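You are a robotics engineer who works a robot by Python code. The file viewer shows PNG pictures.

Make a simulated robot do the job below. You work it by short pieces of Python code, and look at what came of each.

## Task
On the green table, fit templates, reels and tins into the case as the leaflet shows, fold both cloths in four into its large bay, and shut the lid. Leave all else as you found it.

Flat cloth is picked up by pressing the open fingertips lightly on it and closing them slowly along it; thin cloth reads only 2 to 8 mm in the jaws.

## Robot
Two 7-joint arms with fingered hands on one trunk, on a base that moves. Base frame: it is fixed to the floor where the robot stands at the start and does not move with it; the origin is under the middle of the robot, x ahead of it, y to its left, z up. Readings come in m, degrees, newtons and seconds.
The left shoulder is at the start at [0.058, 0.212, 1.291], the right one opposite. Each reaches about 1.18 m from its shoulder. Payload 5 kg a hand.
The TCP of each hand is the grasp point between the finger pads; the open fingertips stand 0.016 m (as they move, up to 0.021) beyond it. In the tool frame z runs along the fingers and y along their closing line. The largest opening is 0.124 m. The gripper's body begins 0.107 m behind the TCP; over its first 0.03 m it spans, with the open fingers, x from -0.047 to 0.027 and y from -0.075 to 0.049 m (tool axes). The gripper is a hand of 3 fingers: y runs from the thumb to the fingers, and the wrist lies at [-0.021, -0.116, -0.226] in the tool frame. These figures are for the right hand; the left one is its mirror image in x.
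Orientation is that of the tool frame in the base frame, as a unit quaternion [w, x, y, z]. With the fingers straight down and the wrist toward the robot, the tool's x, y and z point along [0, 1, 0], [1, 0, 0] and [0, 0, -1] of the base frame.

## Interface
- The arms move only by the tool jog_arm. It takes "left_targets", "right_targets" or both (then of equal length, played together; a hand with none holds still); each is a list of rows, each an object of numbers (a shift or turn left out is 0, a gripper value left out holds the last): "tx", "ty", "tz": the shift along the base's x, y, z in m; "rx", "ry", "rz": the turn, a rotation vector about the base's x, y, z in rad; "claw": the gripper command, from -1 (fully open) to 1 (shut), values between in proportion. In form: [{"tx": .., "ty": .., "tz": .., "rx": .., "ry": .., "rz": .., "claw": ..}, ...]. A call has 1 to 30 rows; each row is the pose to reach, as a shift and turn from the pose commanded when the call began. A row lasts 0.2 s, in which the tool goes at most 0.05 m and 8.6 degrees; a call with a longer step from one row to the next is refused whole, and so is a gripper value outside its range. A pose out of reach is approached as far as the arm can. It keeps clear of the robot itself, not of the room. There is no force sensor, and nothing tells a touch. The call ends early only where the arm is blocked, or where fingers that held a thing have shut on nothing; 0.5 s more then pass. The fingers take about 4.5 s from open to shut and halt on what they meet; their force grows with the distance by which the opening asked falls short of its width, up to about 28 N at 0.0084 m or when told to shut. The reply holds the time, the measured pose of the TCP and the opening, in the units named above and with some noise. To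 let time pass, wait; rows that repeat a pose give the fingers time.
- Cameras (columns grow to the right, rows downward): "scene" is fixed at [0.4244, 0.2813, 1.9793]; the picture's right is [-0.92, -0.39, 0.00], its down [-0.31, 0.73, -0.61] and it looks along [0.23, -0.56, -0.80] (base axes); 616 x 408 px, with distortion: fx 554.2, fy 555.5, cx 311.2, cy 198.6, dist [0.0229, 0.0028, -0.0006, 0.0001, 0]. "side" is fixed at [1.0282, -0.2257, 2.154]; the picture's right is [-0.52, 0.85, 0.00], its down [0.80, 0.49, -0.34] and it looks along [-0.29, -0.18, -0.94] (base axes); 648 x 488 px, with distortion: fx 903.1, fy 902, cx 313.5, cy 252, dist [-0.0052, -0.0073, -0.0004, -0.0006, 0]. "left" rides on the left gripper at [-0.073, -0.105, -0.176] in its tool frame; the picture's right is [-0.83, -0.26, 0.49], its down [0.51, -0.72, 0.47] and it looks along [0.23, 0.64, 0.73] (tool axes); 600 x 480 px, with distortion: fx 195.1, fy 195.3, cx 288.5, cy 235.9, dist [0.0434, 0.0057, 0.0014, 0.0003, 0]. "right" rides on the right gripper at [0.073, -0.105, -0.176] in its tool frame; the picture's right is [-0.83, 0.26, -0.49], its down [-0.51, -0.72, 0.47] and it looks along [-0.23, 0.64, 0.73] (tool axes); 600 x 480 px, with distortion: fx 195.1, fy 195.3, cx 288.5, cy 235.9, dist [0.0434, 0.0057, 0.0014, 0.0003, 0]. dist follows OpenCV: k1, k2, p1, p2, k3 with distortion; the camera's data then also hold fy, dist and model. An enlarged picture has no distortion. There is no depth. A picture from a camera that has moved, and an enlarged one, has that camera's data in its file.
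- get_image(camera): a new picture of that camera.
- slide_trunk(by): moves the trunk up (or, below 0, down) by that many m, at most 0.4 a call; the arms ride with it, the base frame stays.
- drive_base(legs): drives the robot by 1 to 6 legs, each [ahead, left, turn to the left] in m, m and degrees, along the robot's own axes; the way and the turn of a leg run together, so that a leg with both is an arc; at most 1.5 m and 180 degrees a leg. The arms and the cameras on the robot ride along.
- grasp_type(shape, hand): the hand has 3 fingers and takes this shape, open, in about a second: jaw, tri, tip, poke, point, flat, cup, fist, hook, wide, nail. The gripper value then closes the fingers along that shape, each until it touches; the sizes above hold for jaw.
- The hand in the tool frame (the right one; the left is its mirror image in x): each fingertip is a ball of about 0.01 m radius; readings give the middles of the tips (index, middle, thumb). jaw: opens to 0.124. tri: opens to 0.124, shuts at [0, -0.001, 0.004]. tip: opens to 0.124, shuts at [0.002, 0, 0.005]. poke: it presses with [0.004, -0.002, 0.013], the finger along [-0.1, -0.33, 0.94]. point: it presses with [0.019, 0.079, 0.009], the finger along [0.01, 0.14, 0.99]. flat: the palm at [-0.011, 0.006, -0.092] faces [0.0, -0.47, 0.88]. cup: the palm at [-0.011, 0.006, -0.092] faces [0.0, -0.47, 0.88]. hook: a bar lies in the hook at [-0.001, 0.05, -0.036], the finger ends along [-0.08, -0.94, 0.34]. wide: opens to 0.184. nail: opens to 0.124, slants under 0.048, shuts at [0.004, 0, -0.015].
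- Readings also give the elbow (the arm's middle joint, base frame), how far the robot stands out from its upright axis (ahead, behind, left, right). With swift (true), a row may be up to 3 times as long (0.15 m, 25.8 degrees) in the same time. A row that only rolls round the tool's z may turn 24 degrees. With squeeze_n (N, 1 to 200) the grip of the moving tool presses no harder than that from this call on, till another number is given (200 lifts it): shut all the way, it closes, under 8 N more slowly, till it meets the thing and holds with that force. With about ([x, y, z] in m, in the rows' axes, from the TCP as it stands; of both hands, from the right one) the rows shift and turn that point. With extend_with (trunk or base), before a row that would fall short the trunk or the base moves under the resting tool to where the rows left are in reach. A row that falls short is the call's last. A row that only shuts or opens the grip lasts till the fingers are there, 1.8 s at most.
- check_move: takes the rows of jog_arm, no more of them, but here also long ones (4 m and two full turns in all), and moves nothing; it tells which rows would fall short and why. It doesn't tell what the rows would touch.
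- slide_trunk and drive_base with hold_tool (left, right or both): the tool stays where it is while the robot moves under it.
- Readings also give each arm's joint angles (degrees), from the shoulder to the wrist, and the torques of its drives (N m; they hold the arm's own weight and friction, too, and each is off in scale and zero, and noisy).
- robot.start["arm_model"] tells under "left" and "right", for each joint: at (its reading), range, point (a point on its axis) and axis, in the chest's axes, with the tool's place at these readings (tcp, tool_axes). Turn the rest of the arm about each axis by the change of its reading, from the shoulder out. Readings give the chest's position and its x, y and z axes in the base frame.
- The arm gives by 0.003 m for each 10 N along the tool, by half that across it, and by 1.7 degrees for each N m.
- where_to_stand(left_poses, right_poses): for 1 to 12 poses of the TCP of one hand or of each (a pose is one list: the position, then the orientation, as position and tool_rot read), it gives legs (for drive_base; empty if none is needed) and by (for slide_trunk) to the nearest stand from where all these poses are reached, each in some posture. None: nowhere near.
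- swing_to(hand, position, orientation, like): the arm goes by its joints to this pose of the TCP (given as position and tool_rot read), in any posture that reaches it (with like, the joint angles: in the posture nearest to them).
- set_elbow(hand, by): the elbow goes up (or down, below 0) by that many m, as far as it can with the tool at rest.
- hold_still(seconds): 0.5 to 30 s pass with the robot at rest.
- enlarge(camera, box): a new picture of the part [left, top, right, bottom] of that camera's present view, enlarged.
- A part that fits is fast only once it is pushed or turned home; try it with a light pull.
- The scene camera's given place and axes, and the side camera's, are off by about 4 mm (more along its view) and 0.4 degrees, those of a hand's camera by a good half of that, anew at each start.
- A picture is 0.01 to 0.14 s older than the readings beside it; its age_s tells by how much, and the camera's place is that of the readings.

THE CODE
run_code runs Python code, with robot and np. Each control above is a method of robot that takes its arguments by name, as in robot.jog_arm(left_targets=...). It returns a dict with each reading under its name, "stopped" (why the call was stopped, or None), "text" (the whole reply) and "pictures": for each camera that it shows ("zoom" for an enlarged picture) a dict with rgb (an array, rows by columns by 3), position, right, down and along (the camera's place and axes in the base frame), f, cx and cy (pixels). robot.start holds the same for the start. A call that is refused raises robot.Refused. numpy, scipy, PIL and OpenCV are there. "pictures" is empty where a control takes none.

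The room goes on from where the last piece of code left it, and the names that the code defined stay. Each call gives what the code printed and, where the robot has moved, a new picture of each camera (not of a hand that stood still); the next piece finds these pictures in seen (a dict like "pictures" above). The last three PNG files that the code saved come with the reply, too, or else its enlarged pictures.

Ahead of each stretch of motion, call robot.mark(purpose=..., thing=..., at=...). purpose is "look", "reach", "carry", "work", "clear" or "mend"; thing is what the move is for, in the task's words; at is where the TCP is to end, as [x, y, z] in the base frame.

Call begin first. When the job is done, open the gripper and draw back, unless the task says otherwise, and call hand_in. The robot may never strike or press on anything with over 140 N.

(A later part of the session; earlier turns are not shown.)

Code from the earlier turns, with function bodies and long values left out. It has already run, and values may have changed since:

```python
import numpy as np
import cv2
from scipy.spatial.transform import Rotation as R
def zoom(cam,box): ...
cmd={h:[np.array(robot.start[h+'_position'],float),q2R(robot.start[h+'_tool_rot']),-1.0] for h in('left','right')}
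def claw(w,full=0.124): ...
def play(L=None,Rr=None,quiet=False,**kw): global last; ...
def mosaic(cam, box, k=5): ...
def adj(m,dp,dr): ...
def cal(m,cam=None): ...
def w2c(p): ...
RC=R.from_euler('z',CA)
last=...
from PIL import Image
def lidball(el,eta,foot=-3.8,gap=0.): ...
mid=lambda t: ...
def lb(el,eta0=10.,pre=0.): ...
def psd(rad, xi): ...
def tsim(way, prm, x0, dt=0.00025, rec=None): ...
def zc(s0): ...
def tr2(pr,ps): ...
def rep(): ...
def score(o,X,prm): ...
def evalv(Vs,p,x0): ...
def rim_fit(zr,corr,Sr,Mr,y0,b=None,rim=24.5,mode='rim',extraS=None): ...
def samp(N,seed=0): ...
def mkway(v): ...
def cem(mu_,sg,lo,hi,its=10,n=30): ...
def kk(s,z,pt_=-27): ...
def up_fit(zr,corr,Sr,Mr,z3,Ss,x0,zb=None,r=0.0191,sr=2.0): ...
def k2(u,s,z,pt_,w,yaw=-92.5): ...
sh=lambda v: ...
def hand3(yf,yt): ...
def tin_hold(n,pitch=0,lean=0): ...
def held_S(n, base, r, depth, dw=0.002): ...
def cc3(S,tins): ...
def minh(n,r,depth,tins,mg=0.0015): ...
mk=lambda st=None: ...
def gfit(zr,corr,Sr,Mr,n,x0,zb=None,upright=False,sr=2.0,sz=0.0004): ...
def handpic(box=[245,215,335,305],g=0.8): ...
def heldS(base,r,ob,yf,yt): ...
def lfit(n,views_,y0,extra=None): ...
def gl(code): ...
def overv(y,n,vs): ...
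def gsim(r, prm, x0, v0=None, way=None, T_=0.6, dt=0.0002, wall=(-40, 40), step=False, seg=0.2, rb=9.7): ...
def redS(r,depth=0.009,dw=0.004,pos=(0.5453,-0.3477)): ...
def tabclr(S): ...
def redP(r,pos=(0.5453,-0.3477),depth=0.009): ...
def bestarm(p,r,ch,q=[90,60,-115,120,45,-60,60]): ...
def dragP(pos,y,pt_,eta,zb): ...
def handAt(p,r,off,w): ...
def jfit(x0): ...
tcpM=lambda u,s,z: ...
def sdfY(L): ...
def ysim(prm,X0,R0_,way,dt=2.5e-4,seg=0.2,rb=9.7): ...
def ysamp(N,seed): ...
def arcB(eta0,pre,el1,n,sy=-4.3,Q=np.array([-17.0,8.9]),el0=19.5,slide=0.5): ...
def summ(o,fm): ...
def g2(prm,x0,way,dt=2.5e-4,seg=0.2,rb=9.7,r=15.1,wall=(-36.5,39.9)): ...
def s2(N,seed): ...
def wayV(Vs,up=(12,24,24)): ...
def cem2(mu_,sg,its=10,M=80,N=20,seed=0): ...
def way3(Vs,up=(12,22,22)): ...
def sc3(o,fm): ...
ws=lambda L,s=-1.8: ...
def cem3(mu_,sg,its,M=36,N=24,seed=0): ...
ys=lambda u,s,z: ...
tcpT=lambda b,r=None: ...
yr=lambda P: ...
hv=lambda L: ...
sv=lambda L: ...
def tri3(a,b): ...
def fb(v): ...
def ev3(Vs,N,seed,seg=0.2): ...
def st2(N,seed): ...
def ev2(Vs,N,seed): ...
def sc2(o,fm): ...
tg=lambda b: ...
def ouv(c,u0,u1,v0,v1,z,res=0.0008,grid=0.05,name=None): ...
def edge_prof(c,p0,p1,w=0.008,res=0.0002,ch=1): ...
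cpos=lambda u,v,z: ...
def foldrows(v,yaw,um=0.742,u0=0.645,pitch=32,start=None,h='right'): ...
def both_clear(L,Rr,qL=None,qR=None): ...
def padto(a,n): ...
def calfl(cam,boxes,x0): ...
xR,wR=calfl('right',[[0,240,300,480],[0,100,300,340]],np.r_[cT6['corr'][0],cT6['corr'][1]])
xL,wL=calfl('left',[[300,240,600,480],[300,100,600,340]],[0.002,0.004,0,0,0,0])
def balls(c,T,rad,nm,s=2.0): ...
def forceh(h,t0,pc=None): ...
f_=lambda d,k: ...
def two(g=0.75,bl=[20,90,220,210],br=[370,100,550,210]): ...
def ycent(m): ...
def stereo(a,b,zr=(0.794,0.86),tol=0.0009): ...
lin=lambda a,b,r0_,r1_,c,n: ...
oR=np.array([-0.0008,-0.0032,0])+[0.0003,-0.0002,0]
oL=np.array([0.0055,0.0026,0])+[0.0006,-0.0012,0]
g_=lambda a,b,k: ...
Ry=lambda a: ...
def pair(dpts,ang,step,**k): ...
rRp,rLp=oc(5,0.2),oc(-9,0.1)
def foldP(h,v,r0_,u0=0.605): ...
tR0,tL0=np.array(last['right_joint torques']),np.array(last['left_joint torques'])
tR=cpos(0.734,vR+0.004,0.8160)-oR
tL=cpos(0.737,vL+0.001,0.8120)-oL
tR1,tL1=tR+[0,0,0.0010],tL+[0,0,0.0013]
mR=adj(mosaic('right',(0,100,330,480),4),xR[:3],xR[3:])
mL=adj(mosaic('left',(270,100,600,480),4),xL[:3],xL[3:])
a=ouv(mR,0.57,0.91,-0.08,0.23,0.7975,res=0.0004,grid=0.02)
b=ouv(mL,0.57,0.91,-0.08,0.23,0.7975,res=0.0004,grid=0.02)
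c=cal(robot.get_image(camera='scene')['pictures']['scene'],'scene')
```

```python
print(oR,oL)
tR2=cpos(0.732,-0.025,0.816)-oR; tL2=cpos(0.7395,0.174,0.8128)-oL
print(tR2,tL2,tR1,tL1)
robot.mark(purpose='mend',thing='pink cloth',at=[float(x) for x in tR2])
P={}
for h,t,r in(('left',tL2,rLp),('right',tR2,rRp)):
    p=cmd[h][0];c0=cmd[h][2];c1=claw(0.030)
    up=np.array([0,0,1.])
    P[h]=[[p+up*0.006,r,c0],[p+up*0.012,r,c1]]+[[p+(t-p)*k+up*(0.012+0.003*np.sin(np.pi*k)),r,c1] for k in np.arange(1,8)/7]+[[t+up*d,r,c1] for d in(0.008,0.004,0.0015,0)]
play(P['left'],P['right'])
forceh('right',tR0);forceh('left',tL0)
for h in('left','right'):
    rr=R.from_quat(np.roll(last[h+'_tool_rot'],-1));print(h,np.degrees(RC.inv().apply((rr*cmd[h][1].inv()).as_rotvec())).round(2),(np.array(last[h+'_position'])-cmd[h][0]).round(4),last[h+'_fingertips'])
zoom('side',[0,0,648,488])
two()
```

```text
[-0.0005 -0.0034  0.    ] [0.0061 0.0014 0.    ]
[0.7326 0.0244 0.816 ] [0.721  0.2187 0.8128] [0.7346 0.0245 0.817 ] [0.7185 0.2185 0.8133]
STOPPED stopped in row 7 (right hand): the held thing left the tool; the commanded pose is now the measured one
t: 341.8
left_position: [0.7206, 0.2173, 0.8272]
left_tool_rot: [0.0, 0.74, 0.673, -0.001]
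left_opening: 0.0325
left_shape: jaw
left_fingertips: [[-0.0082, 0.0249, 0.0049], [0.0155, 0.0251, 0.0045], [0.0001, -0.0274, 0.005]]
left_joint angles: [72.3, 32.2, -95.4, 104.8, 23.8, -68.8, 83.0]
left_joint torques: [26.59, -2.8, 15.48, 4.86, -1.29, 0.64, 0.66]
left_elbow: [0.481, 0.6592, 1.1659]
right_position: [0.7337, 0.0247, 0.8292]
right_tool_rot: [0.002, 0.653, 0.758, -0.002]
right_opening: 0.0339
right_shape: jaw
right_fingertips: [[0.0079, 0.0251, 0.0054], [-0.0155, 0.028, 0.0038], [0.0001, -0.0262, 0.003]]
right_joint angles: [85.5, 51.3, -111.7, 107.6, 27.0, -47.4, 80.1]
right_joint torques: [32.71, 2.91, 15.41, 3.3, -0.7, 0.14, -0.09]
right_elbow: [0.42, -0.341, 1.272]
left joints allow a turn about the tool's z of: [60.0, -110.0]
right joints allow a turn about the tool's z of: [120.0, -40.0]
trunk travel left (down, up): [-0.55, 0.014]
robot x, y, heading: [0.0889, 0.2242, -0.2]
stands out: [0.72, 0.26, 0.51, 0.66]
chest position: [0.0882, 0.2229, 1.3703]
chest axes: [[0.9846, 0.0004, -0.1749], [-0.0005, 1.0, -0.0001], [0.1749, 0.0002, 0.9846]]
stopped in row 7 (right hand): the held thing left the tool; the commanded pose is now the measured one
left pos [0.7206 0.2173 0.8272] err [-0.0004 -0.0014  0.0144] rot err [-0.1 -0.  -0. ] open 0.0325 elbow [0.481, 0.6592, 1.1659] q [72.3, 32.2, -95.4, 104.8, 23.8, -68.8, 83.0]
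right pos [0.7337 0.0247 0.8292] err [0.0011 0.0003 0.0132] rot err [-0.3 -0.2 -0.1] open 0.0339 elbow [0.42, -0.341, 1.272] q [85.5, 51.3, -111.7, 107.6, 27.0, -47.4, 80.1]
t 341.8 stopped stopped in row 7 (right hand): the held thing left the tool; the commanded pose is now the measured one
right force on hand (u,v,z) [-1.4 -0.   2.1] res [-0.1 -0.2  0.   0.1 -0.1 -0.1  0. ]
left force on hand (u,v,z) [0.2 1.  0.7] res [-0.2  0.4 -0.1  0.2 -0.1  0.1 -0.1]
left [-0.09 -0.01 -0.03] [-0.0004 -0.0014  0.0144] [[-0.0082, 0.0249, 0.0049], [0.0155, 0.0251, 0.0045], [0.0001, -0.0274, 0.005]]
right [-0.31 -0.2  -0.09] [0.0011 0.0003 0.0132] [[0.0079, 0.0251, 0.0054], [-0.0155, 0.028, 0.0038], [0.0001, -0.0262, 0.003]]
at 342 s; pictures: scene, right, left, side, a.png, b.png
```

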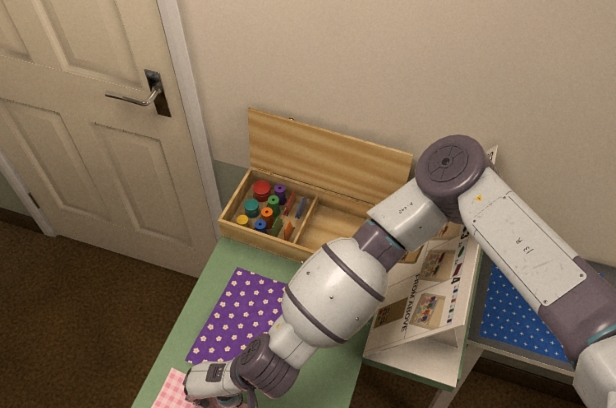

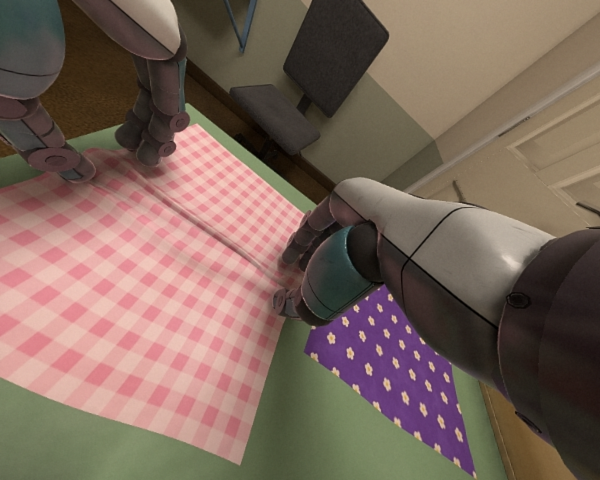

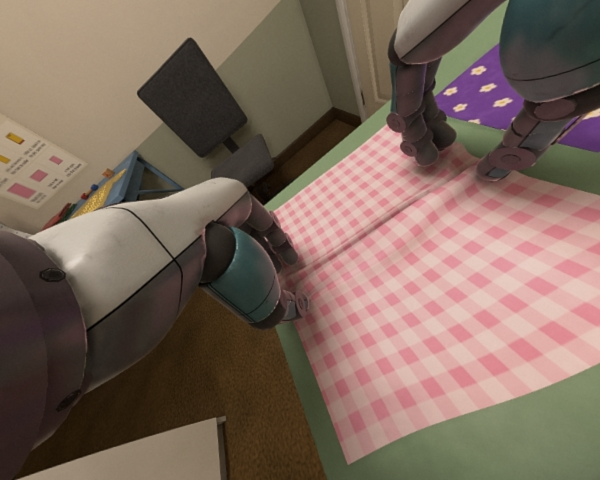

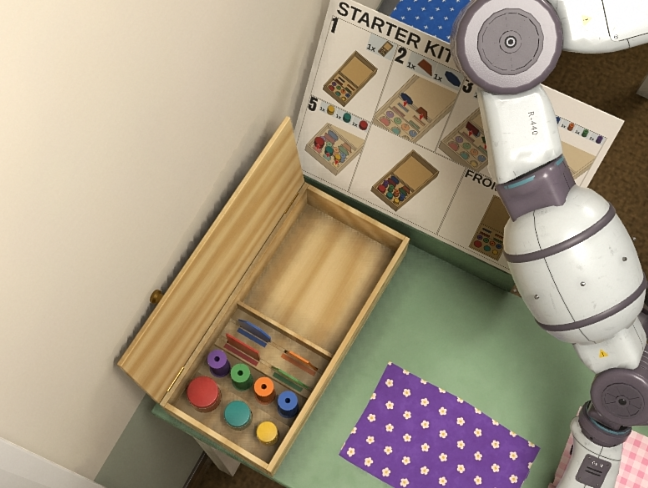

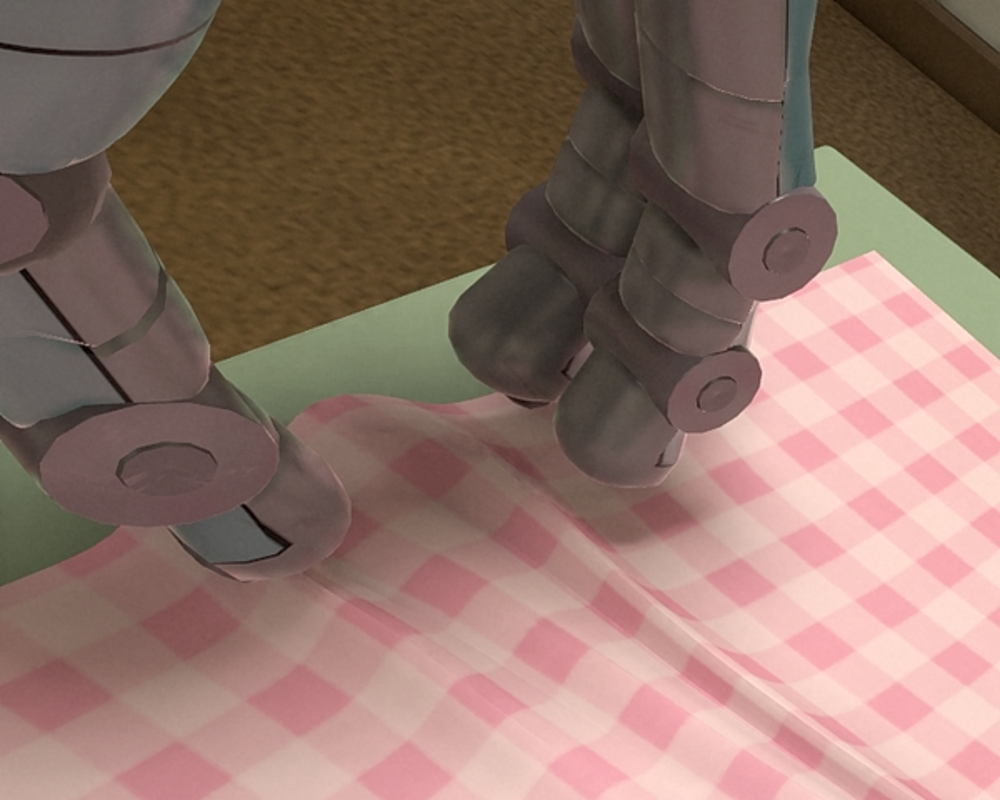

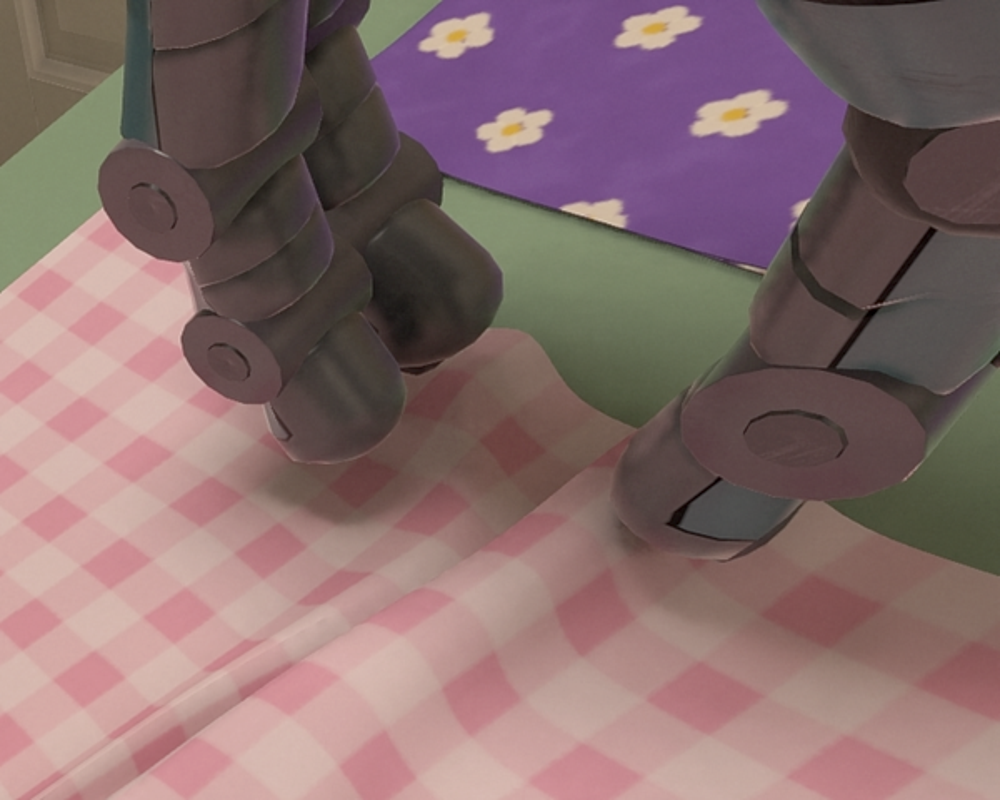

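```python
def sync(h,c=None):
    cmd[h]=[np.array(last[h+'_position'],float),R.from_quat(np.roll(last[h+'_tool_rot'],-1)),cmd[h][2] if c is None else c]
sync('left');sync('right')
zR=adj(zoom('right',[60,120,340,340]),xR[:3],xR[3:]);zL=adj(zoom('left',[260,120,540,340]),xL[:3],xL[3:])
a=ouv(zR,0.67,0.80,-0.06,0.21,0.803,res=0.00022,grid=0.02);b=ouv(zL,0.67,0.80,-0.06,0.21,0.803,res=0.00022,grid=0.02)
Image.fromarray(np.vstack([a,b])).save('a.png')
for h,o in(('left',oL),('right',oR)):
    p,r,_=cmd[h];print(h,[w2c(p+o+r.apply(t)).round(4) for t in last[h+'_fingertips']])
```

```text
left [array([0.7623, 0.1606, 0.8223]), array([0.7662, 0.184 , 0.8226]), array([0.7119, 0.177 , 0.8222])]
right [array([ 0.7574, -0.0148,  0.8237]), array([ 0.7623, -0.0378,  0.8255]), array([ 0.707 , -0.0269,  0.8262])]
at 342 s; pictures: a.png
```

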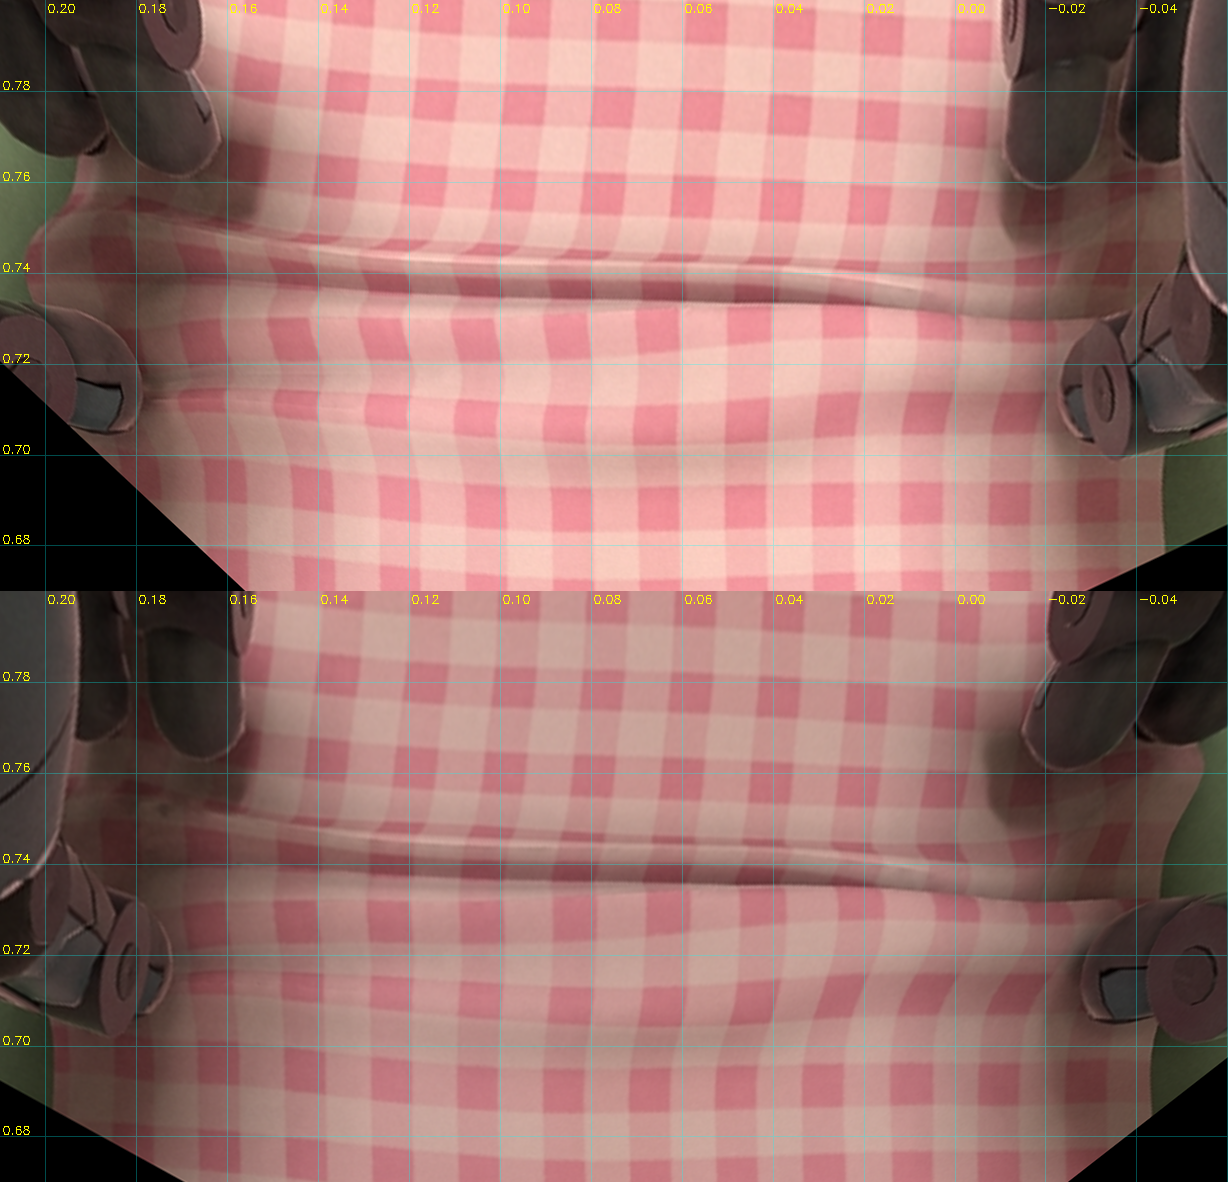

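```python
robot.mark(purpose='reach',thing='pink cloth',at=[float(x) for x in tR2])
P={}
for h,t,r in(('left',tL2,rLp),('right',tR2,rRp)):
    c1=claw(0.030);up=np.array([0,0,1.])
    P[h]=[[t+up*d,r,c1] for d in(0.008,0.004,0.0015,0)]
play(P['left'],P['right'])
def stat():
    forceh('right',tR0);forceh('left',tL0)
    for h in('left','right'):
        rr=R.from_quat(np.roll(last[h+'_tool_rot'],-1));print(h,np.degrees(RC.inv().apply((rr*cmd[h][1].inv()).as_rotvec())).round(2),(np.array(last[h+'_position'])-cmd[h][0]).round(4),last[h+'_opening'],last[h+'_fingertips'])
stat()
zoom('side',[0,0,648,488])
two()
```

```text
left pos [0.7213 0.2185 0.8149] err [ 0.0003 -0.0002  0.0021] rot err [-0.2 -0.1 -0. ] open 0.0294 elbow [0.478, 0.657, 1.1601] q [71.3, 31.9, -95.5, 103.6, 22.9, -67.8, 83.0]
right pos [0.7329 0.0243 0.8171] err [ 0.0003 -0.0001  0.0011] rot err [ 0.3 -0.1 -0.1] open 0.0294 elbow [0.4191, -0.34, 1.265] q [84.1, 51.0, -111.4, 106.5, 26.2, -46.3, 80.5]
t 342.9 stopped None
right force on hand (u,v,z) [-0.5 -0.8  4.8] res [ 0.   0.1 -0.6  0.2 -0.2  0.   0. ]
left force on hand (u,v,z) [0.6 1.  4.2] res [ 0.2  0.3  0.1 -0.1  0.1  0.   0.1]
left [-0.18 -0.08 -0.03] [ 0.0003 -0.0002  0.0021] 0.0294 [[-0.0077, 0.0245, 0.0045], [0.0155, 0.0251, 0.0045], [-0.0001, -0.0264, 0.0032]]
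right [ 0.26 -0.12 -0.09] [ 0.0003 -0.0001  0.0011] 0.0294 [[0.0082, 0.0243, 0.0049], [-0.0149, 0.0241, 0.0043], [-0.0002, -0.0245, 0.0039]]
at 343 s; pictures: scene, right, left, side, a.png, b.png
```

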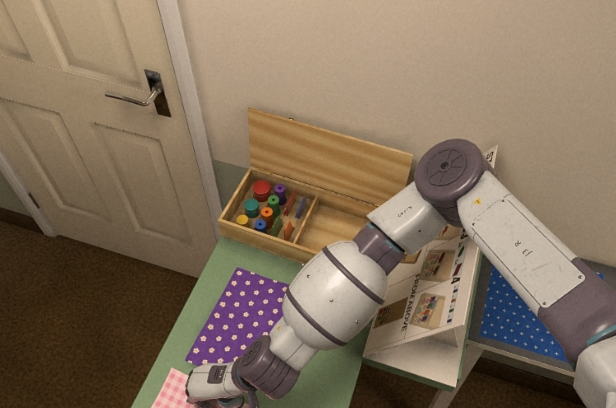

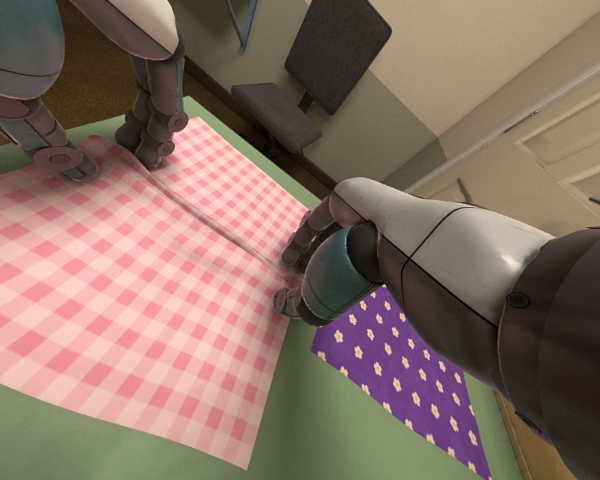

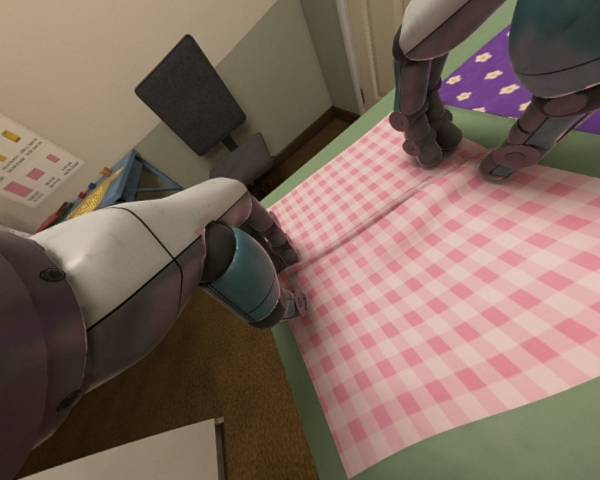

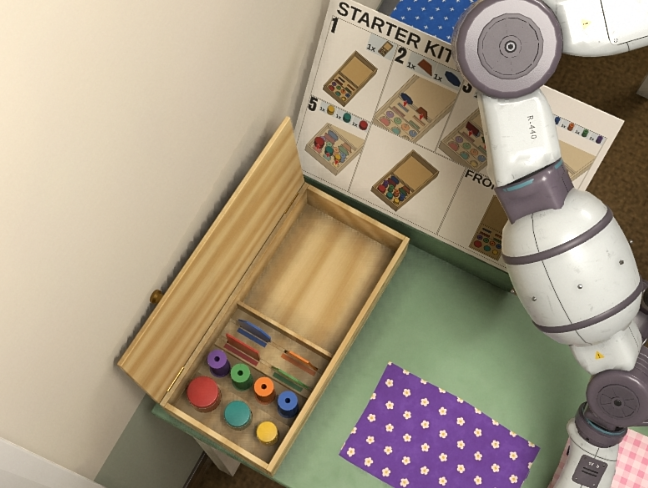

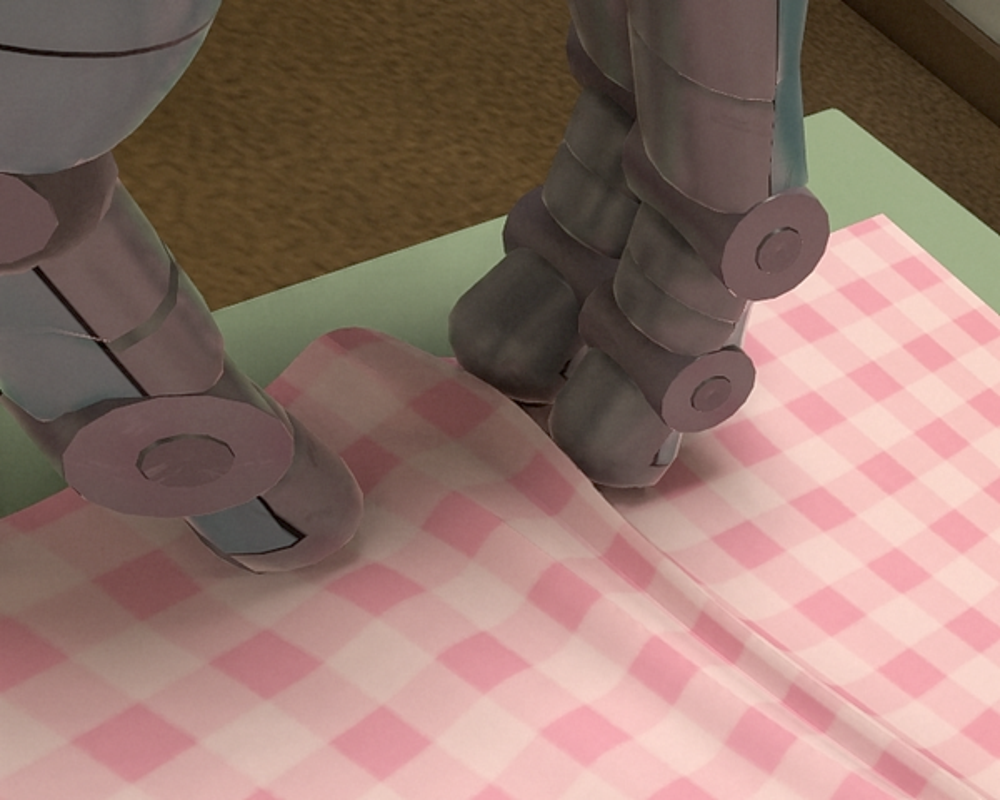

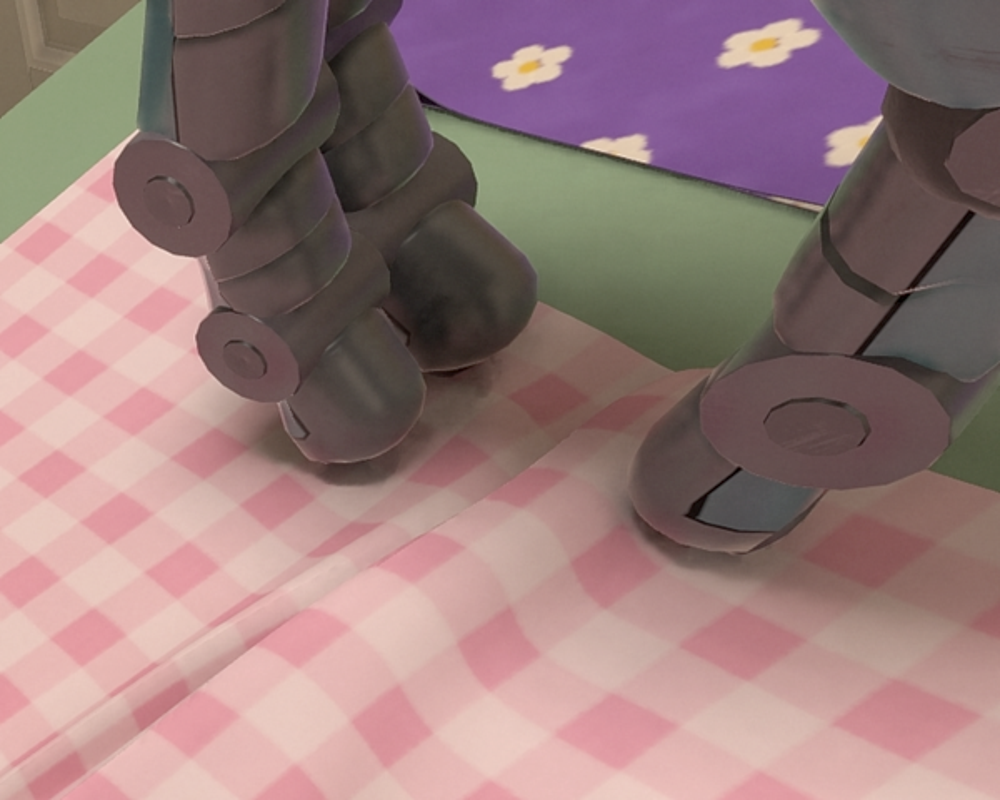

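```python
robot.mark(purpose='work',thing='pink cloth',at=[float(x) for x in tR2])
P={}
for h,t,r in(('left',tL2,rLp),('right',tR2-[0,0,0.0004],rRp)):
    P[h]=[[t,r,claw(w)] for w in(0.026,0.022,0.018,0.015)]
play(P['left'],P['right'])
stat()
zoom('side',[0,0,648,488])
two()
```

```text
left pos [0.7216 0.2186 0.8134] err [ 0.0006 -0.0001  0.0006] rot err [-0.1 -0.  -0. ] open 0.0129 elbow [0.478, 0.6569, 1.159] q [71.2, 31.9, -95.6, 103.6, 22.8, -67.8, 83.0]
right pos [0.7325 0.0242 0.8159] err [-0.0001 -0.0002  0.0003] rot err [ 0.3 -0.1 -0.1] open 0.0133 elbow [0.419, -0.3403, 1.2642] q [84.0, 51.0, -111.4, 106.5, 26.1, -46.3, 80.6]
t 344.6 stopped None
right force on hand (u,v,z) [ 0.3 -0.2  0.9] res [-0.3 -0.3  0.3  0.2 -0.1 -0.1  0. ]
left force on hand (u,v,z) [ 2.5 -0.6 -0.4] res [ 0.1  0.6 -1.3  0.5 -0.2  0.1 -0.2]
left [-0.09 -0.01 -0.03] [ 0.0006 -0.0001  0.0006] 0.0129 [[-0.0079, 0.0118, 0.0033], [0.0151, 0.0123, 0.0024], [-0.0015, -0.0086, 0.0008]]
right [ 0.26 -0.12 -0.09] [-0.0001 -0.0002  0.0003] 0.0133 [[0.0093, 0.0124, 0.0023], [-0.0149, 0.013, 0.0032], [0.0004, -0.0068, 0.0003]]
at 345 s; pictures: scene, right, left, side, a.png, b.png
```

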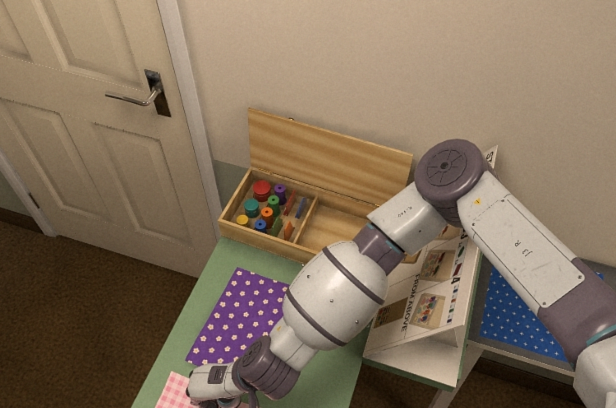

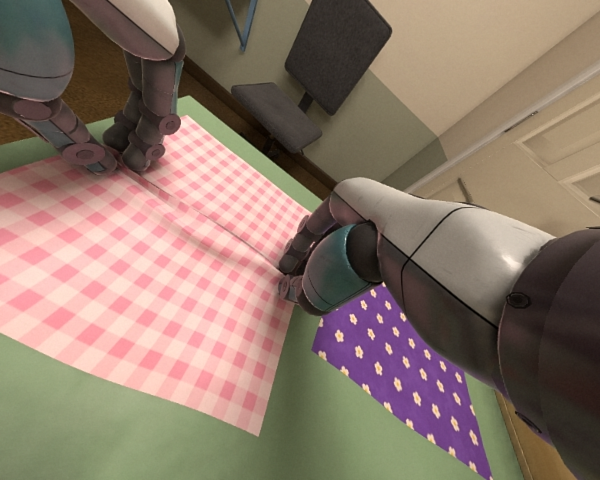

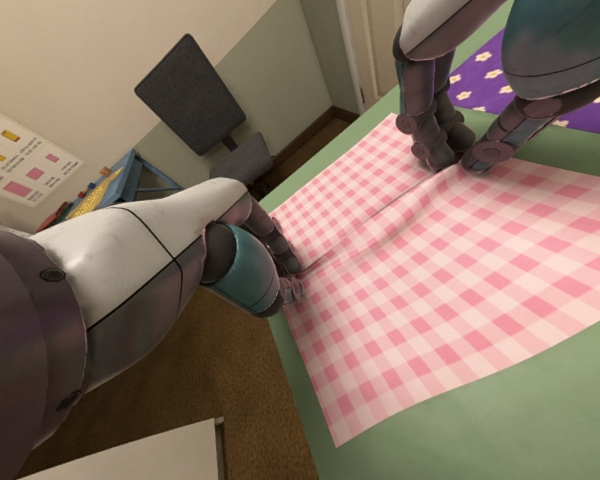

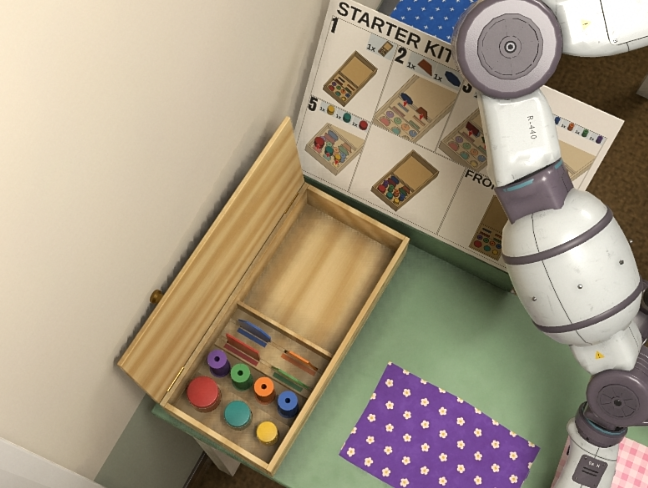

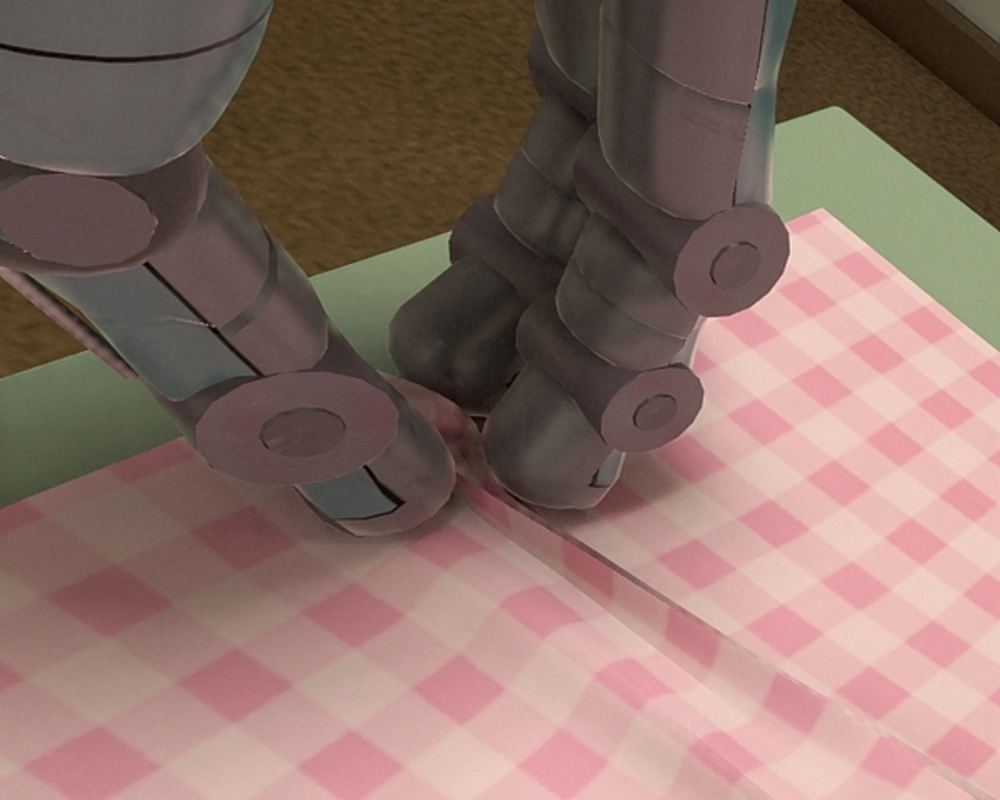

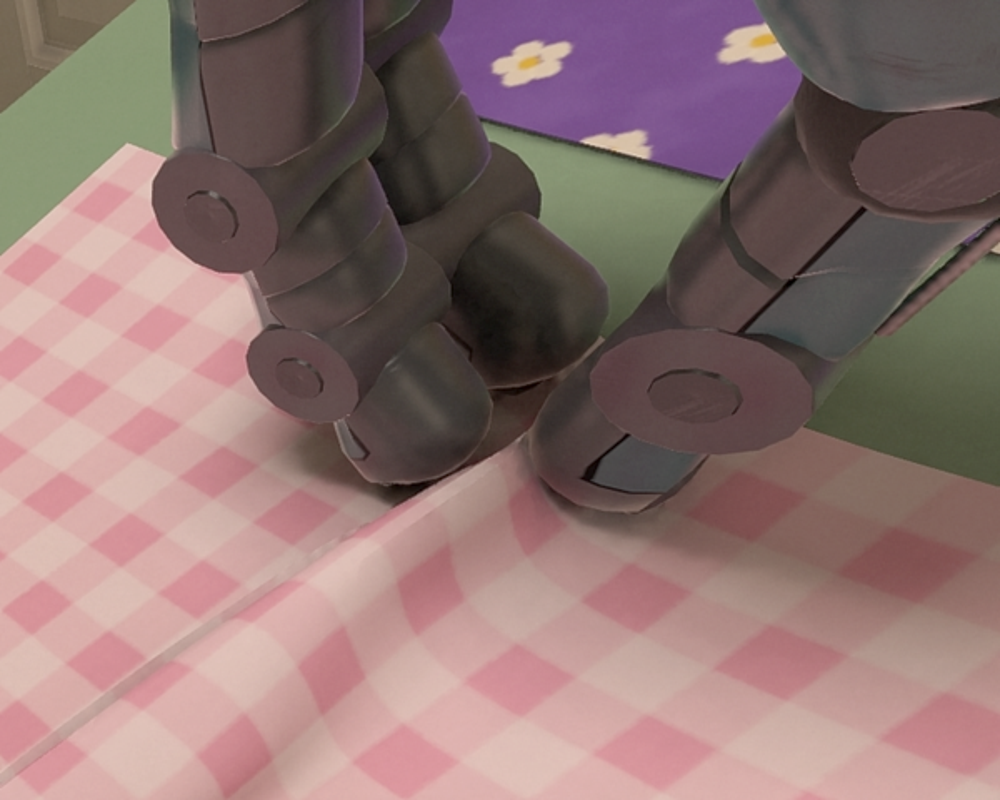

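```python
two(0.7,[85,130,165,194],[425,125,505,189])
z1=zoom('right',[255,235,335,315]);z2=zoom('left',[250,235,330,315])
Image.fromarray(np.hstack([cv2.resize((255*(z['rgb']/255.)**0.7).astype(np.uint8),(650,650),interpolation=cv2.INTER_CUBIC) for z in(z2,z1)])).save('c.png')
```

```text
at 345 s; pictures: a.png, b.png, c.png
```

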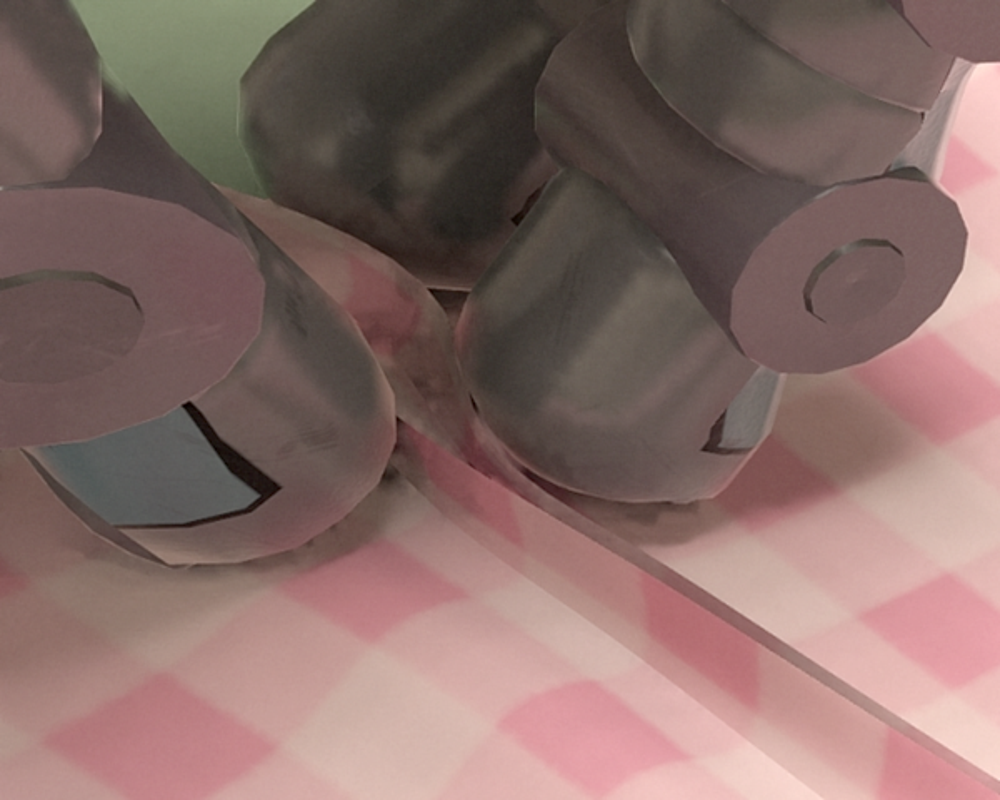

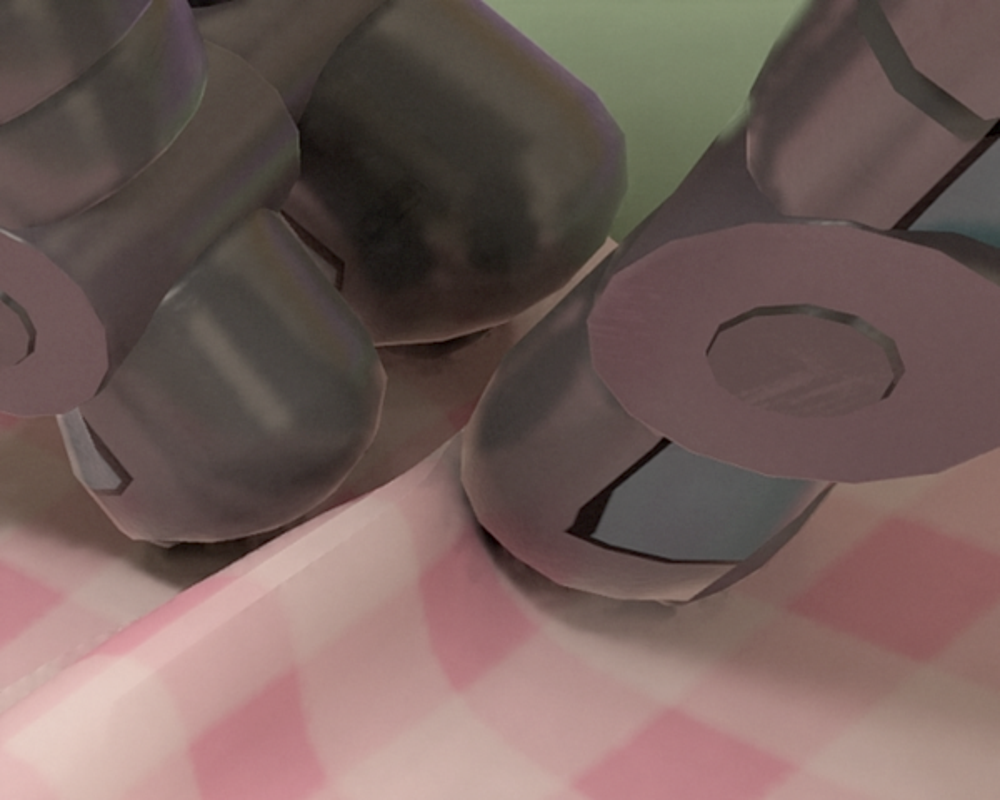

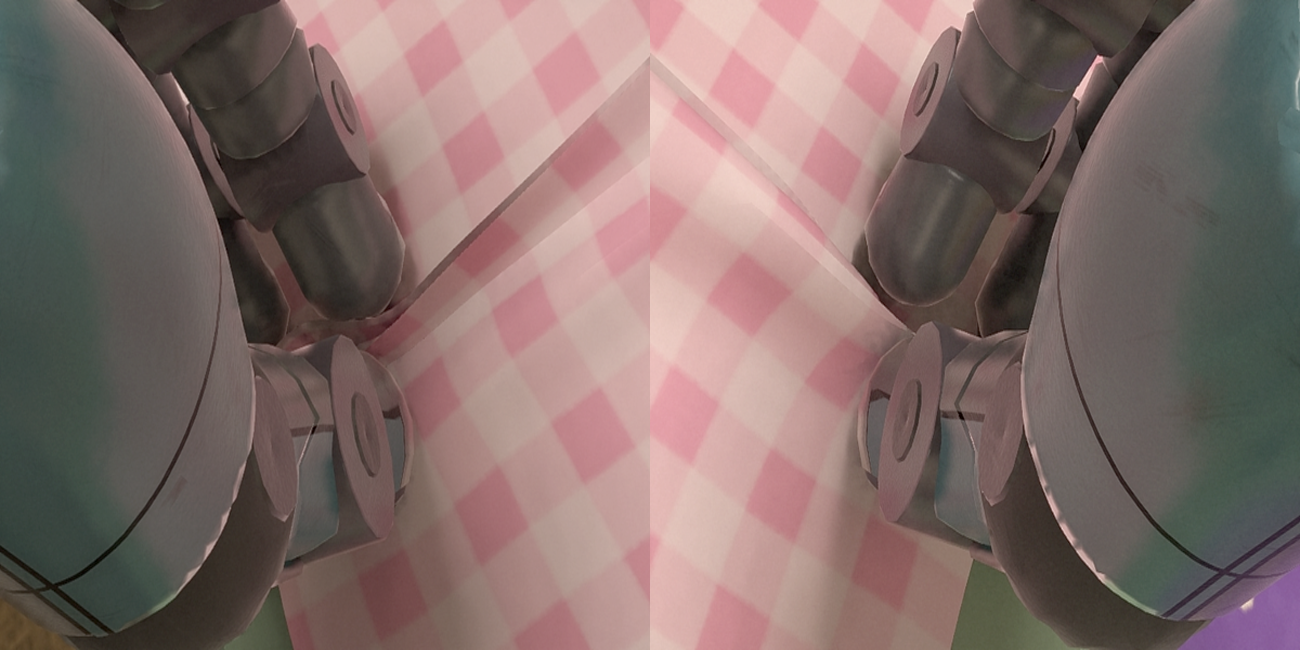

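```python
zR=adj(zoom('right',[0,80,400,480]),xR[:3],xR[3:]);zL=adj(zoom('left',[200,80,600,480]),xL[:3],xL[3:])
a=ouv(zR,0.58,0.90,-0.07,0.22,0.7995,res=0.0004,grid=0.02);b=ouv(zL,0.58,0.90,-0.07,0.22,0.7995,res=0.0004,grid=0.02)
Image.fromarray(np.hstack([a,b])).save('a.png')
for h,o in(('left',oL),('right',oR)):
    p,r,_=cmd[h];print(h,[w2c(p+o+r.apply(t)).round(4) for t in last[h+'_fingertips']])
```

```text
left [array([0.7499, 0.1644, 0.8095]), array([0.754 , 0.187 , 0.8104]), array([0.7308, 0.1739, 0.812 ])]
right [array([ 0.7435, -0.0147,  0.8133]), array([ 0.7462, -0.0387,  0.8124]), array([ 0.7252, -0.0252,  0.8153])]
at 345 s; pictures: a.png
```

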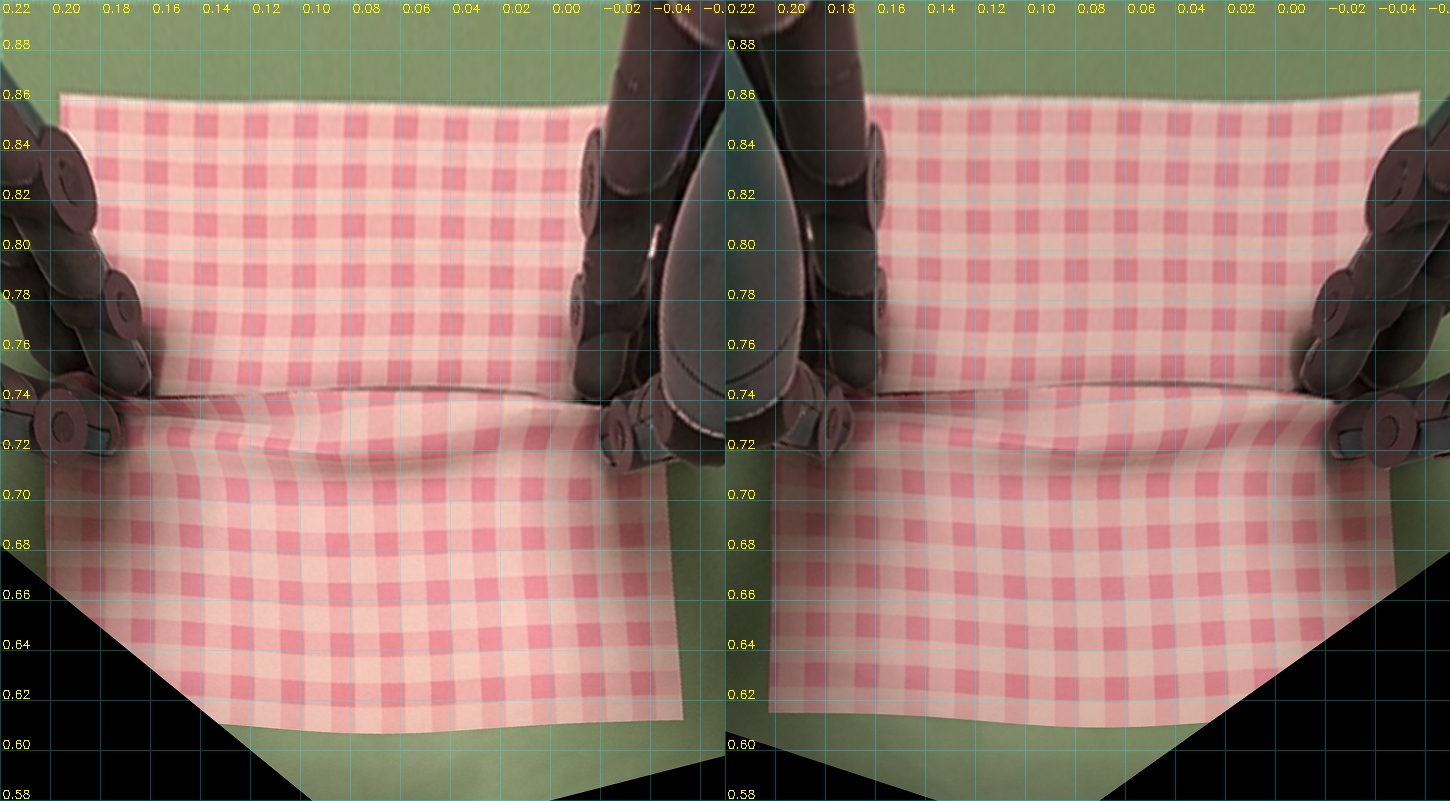

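```python
robot.mark(purpose='work',thing='pink cloth',at=[float(x) for x in tR2])
P={}
for h,t,r in(('left',tL2-[0,0,0.0005],rLp),('right',tR2-[0,0,0.0012],rRp)):
    P[h]=[[t,r,claw(0.015)],[t,r,1.0],[t,r,1.0]]
play(P['left'],P['right'])
stat()
zoom('side',[0,0,648,488])
two(0.7,[85,130,165,194],[425,125,505,189])
```

```text
left pos [0.7206 0.2181 0.8137] err [-0.0004 -0.0006  0.0014] rot err [-0.2 -0.  -0. ] open 0.0049 elbow [0.478, 0.6569, 1.159] q [71.2, 31.9, -95.5, 103.6, 22.8, -67.7, 83.0]
right pos [0.7322 0.0248 0.8166] err [-0.0004  0.0004  0.0018] rot err [ 0.4 -0.2 -0.1] open 0.0053 elbow [0.419, -0.3403, 1.2642] q [84.0, 51.0, -111.3, 106.5, 26.0, -46.3, 80.6]
t 346.4 stopped None
right force on hand (u,v,z) [0.2 0.7 3.7] res [ 0.  -0.1 -0.4  0.2 -0.1 -0.1  0.1]
left force on hand (u,v,z) [-0.5 -0.2  3. ] res [ 0.1  0.6 -0.6  0.2 -0.1  0.1 -0.1]
left [-0.25  0.01 -0.03] [-0.0004 -0.0006  0.0014] 0.0049 [[-0.0086, 0.0099, 0.0036], [0.0145, 0.0076, 0.0038], [-0.0004, -0.0078, 0.0016]]
right [ 0.34 -0.2  -0.09] [-0.0004  0.0004  0.0018] 0.0053 [[0.0078, 0.0097, 0.0039], [-0.0157, 0.0074, 0.0027], [0.0002, -0.0069, 0.0012]]
at 348 s; pictures: scene, right, left, side, a.png, b.png
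```

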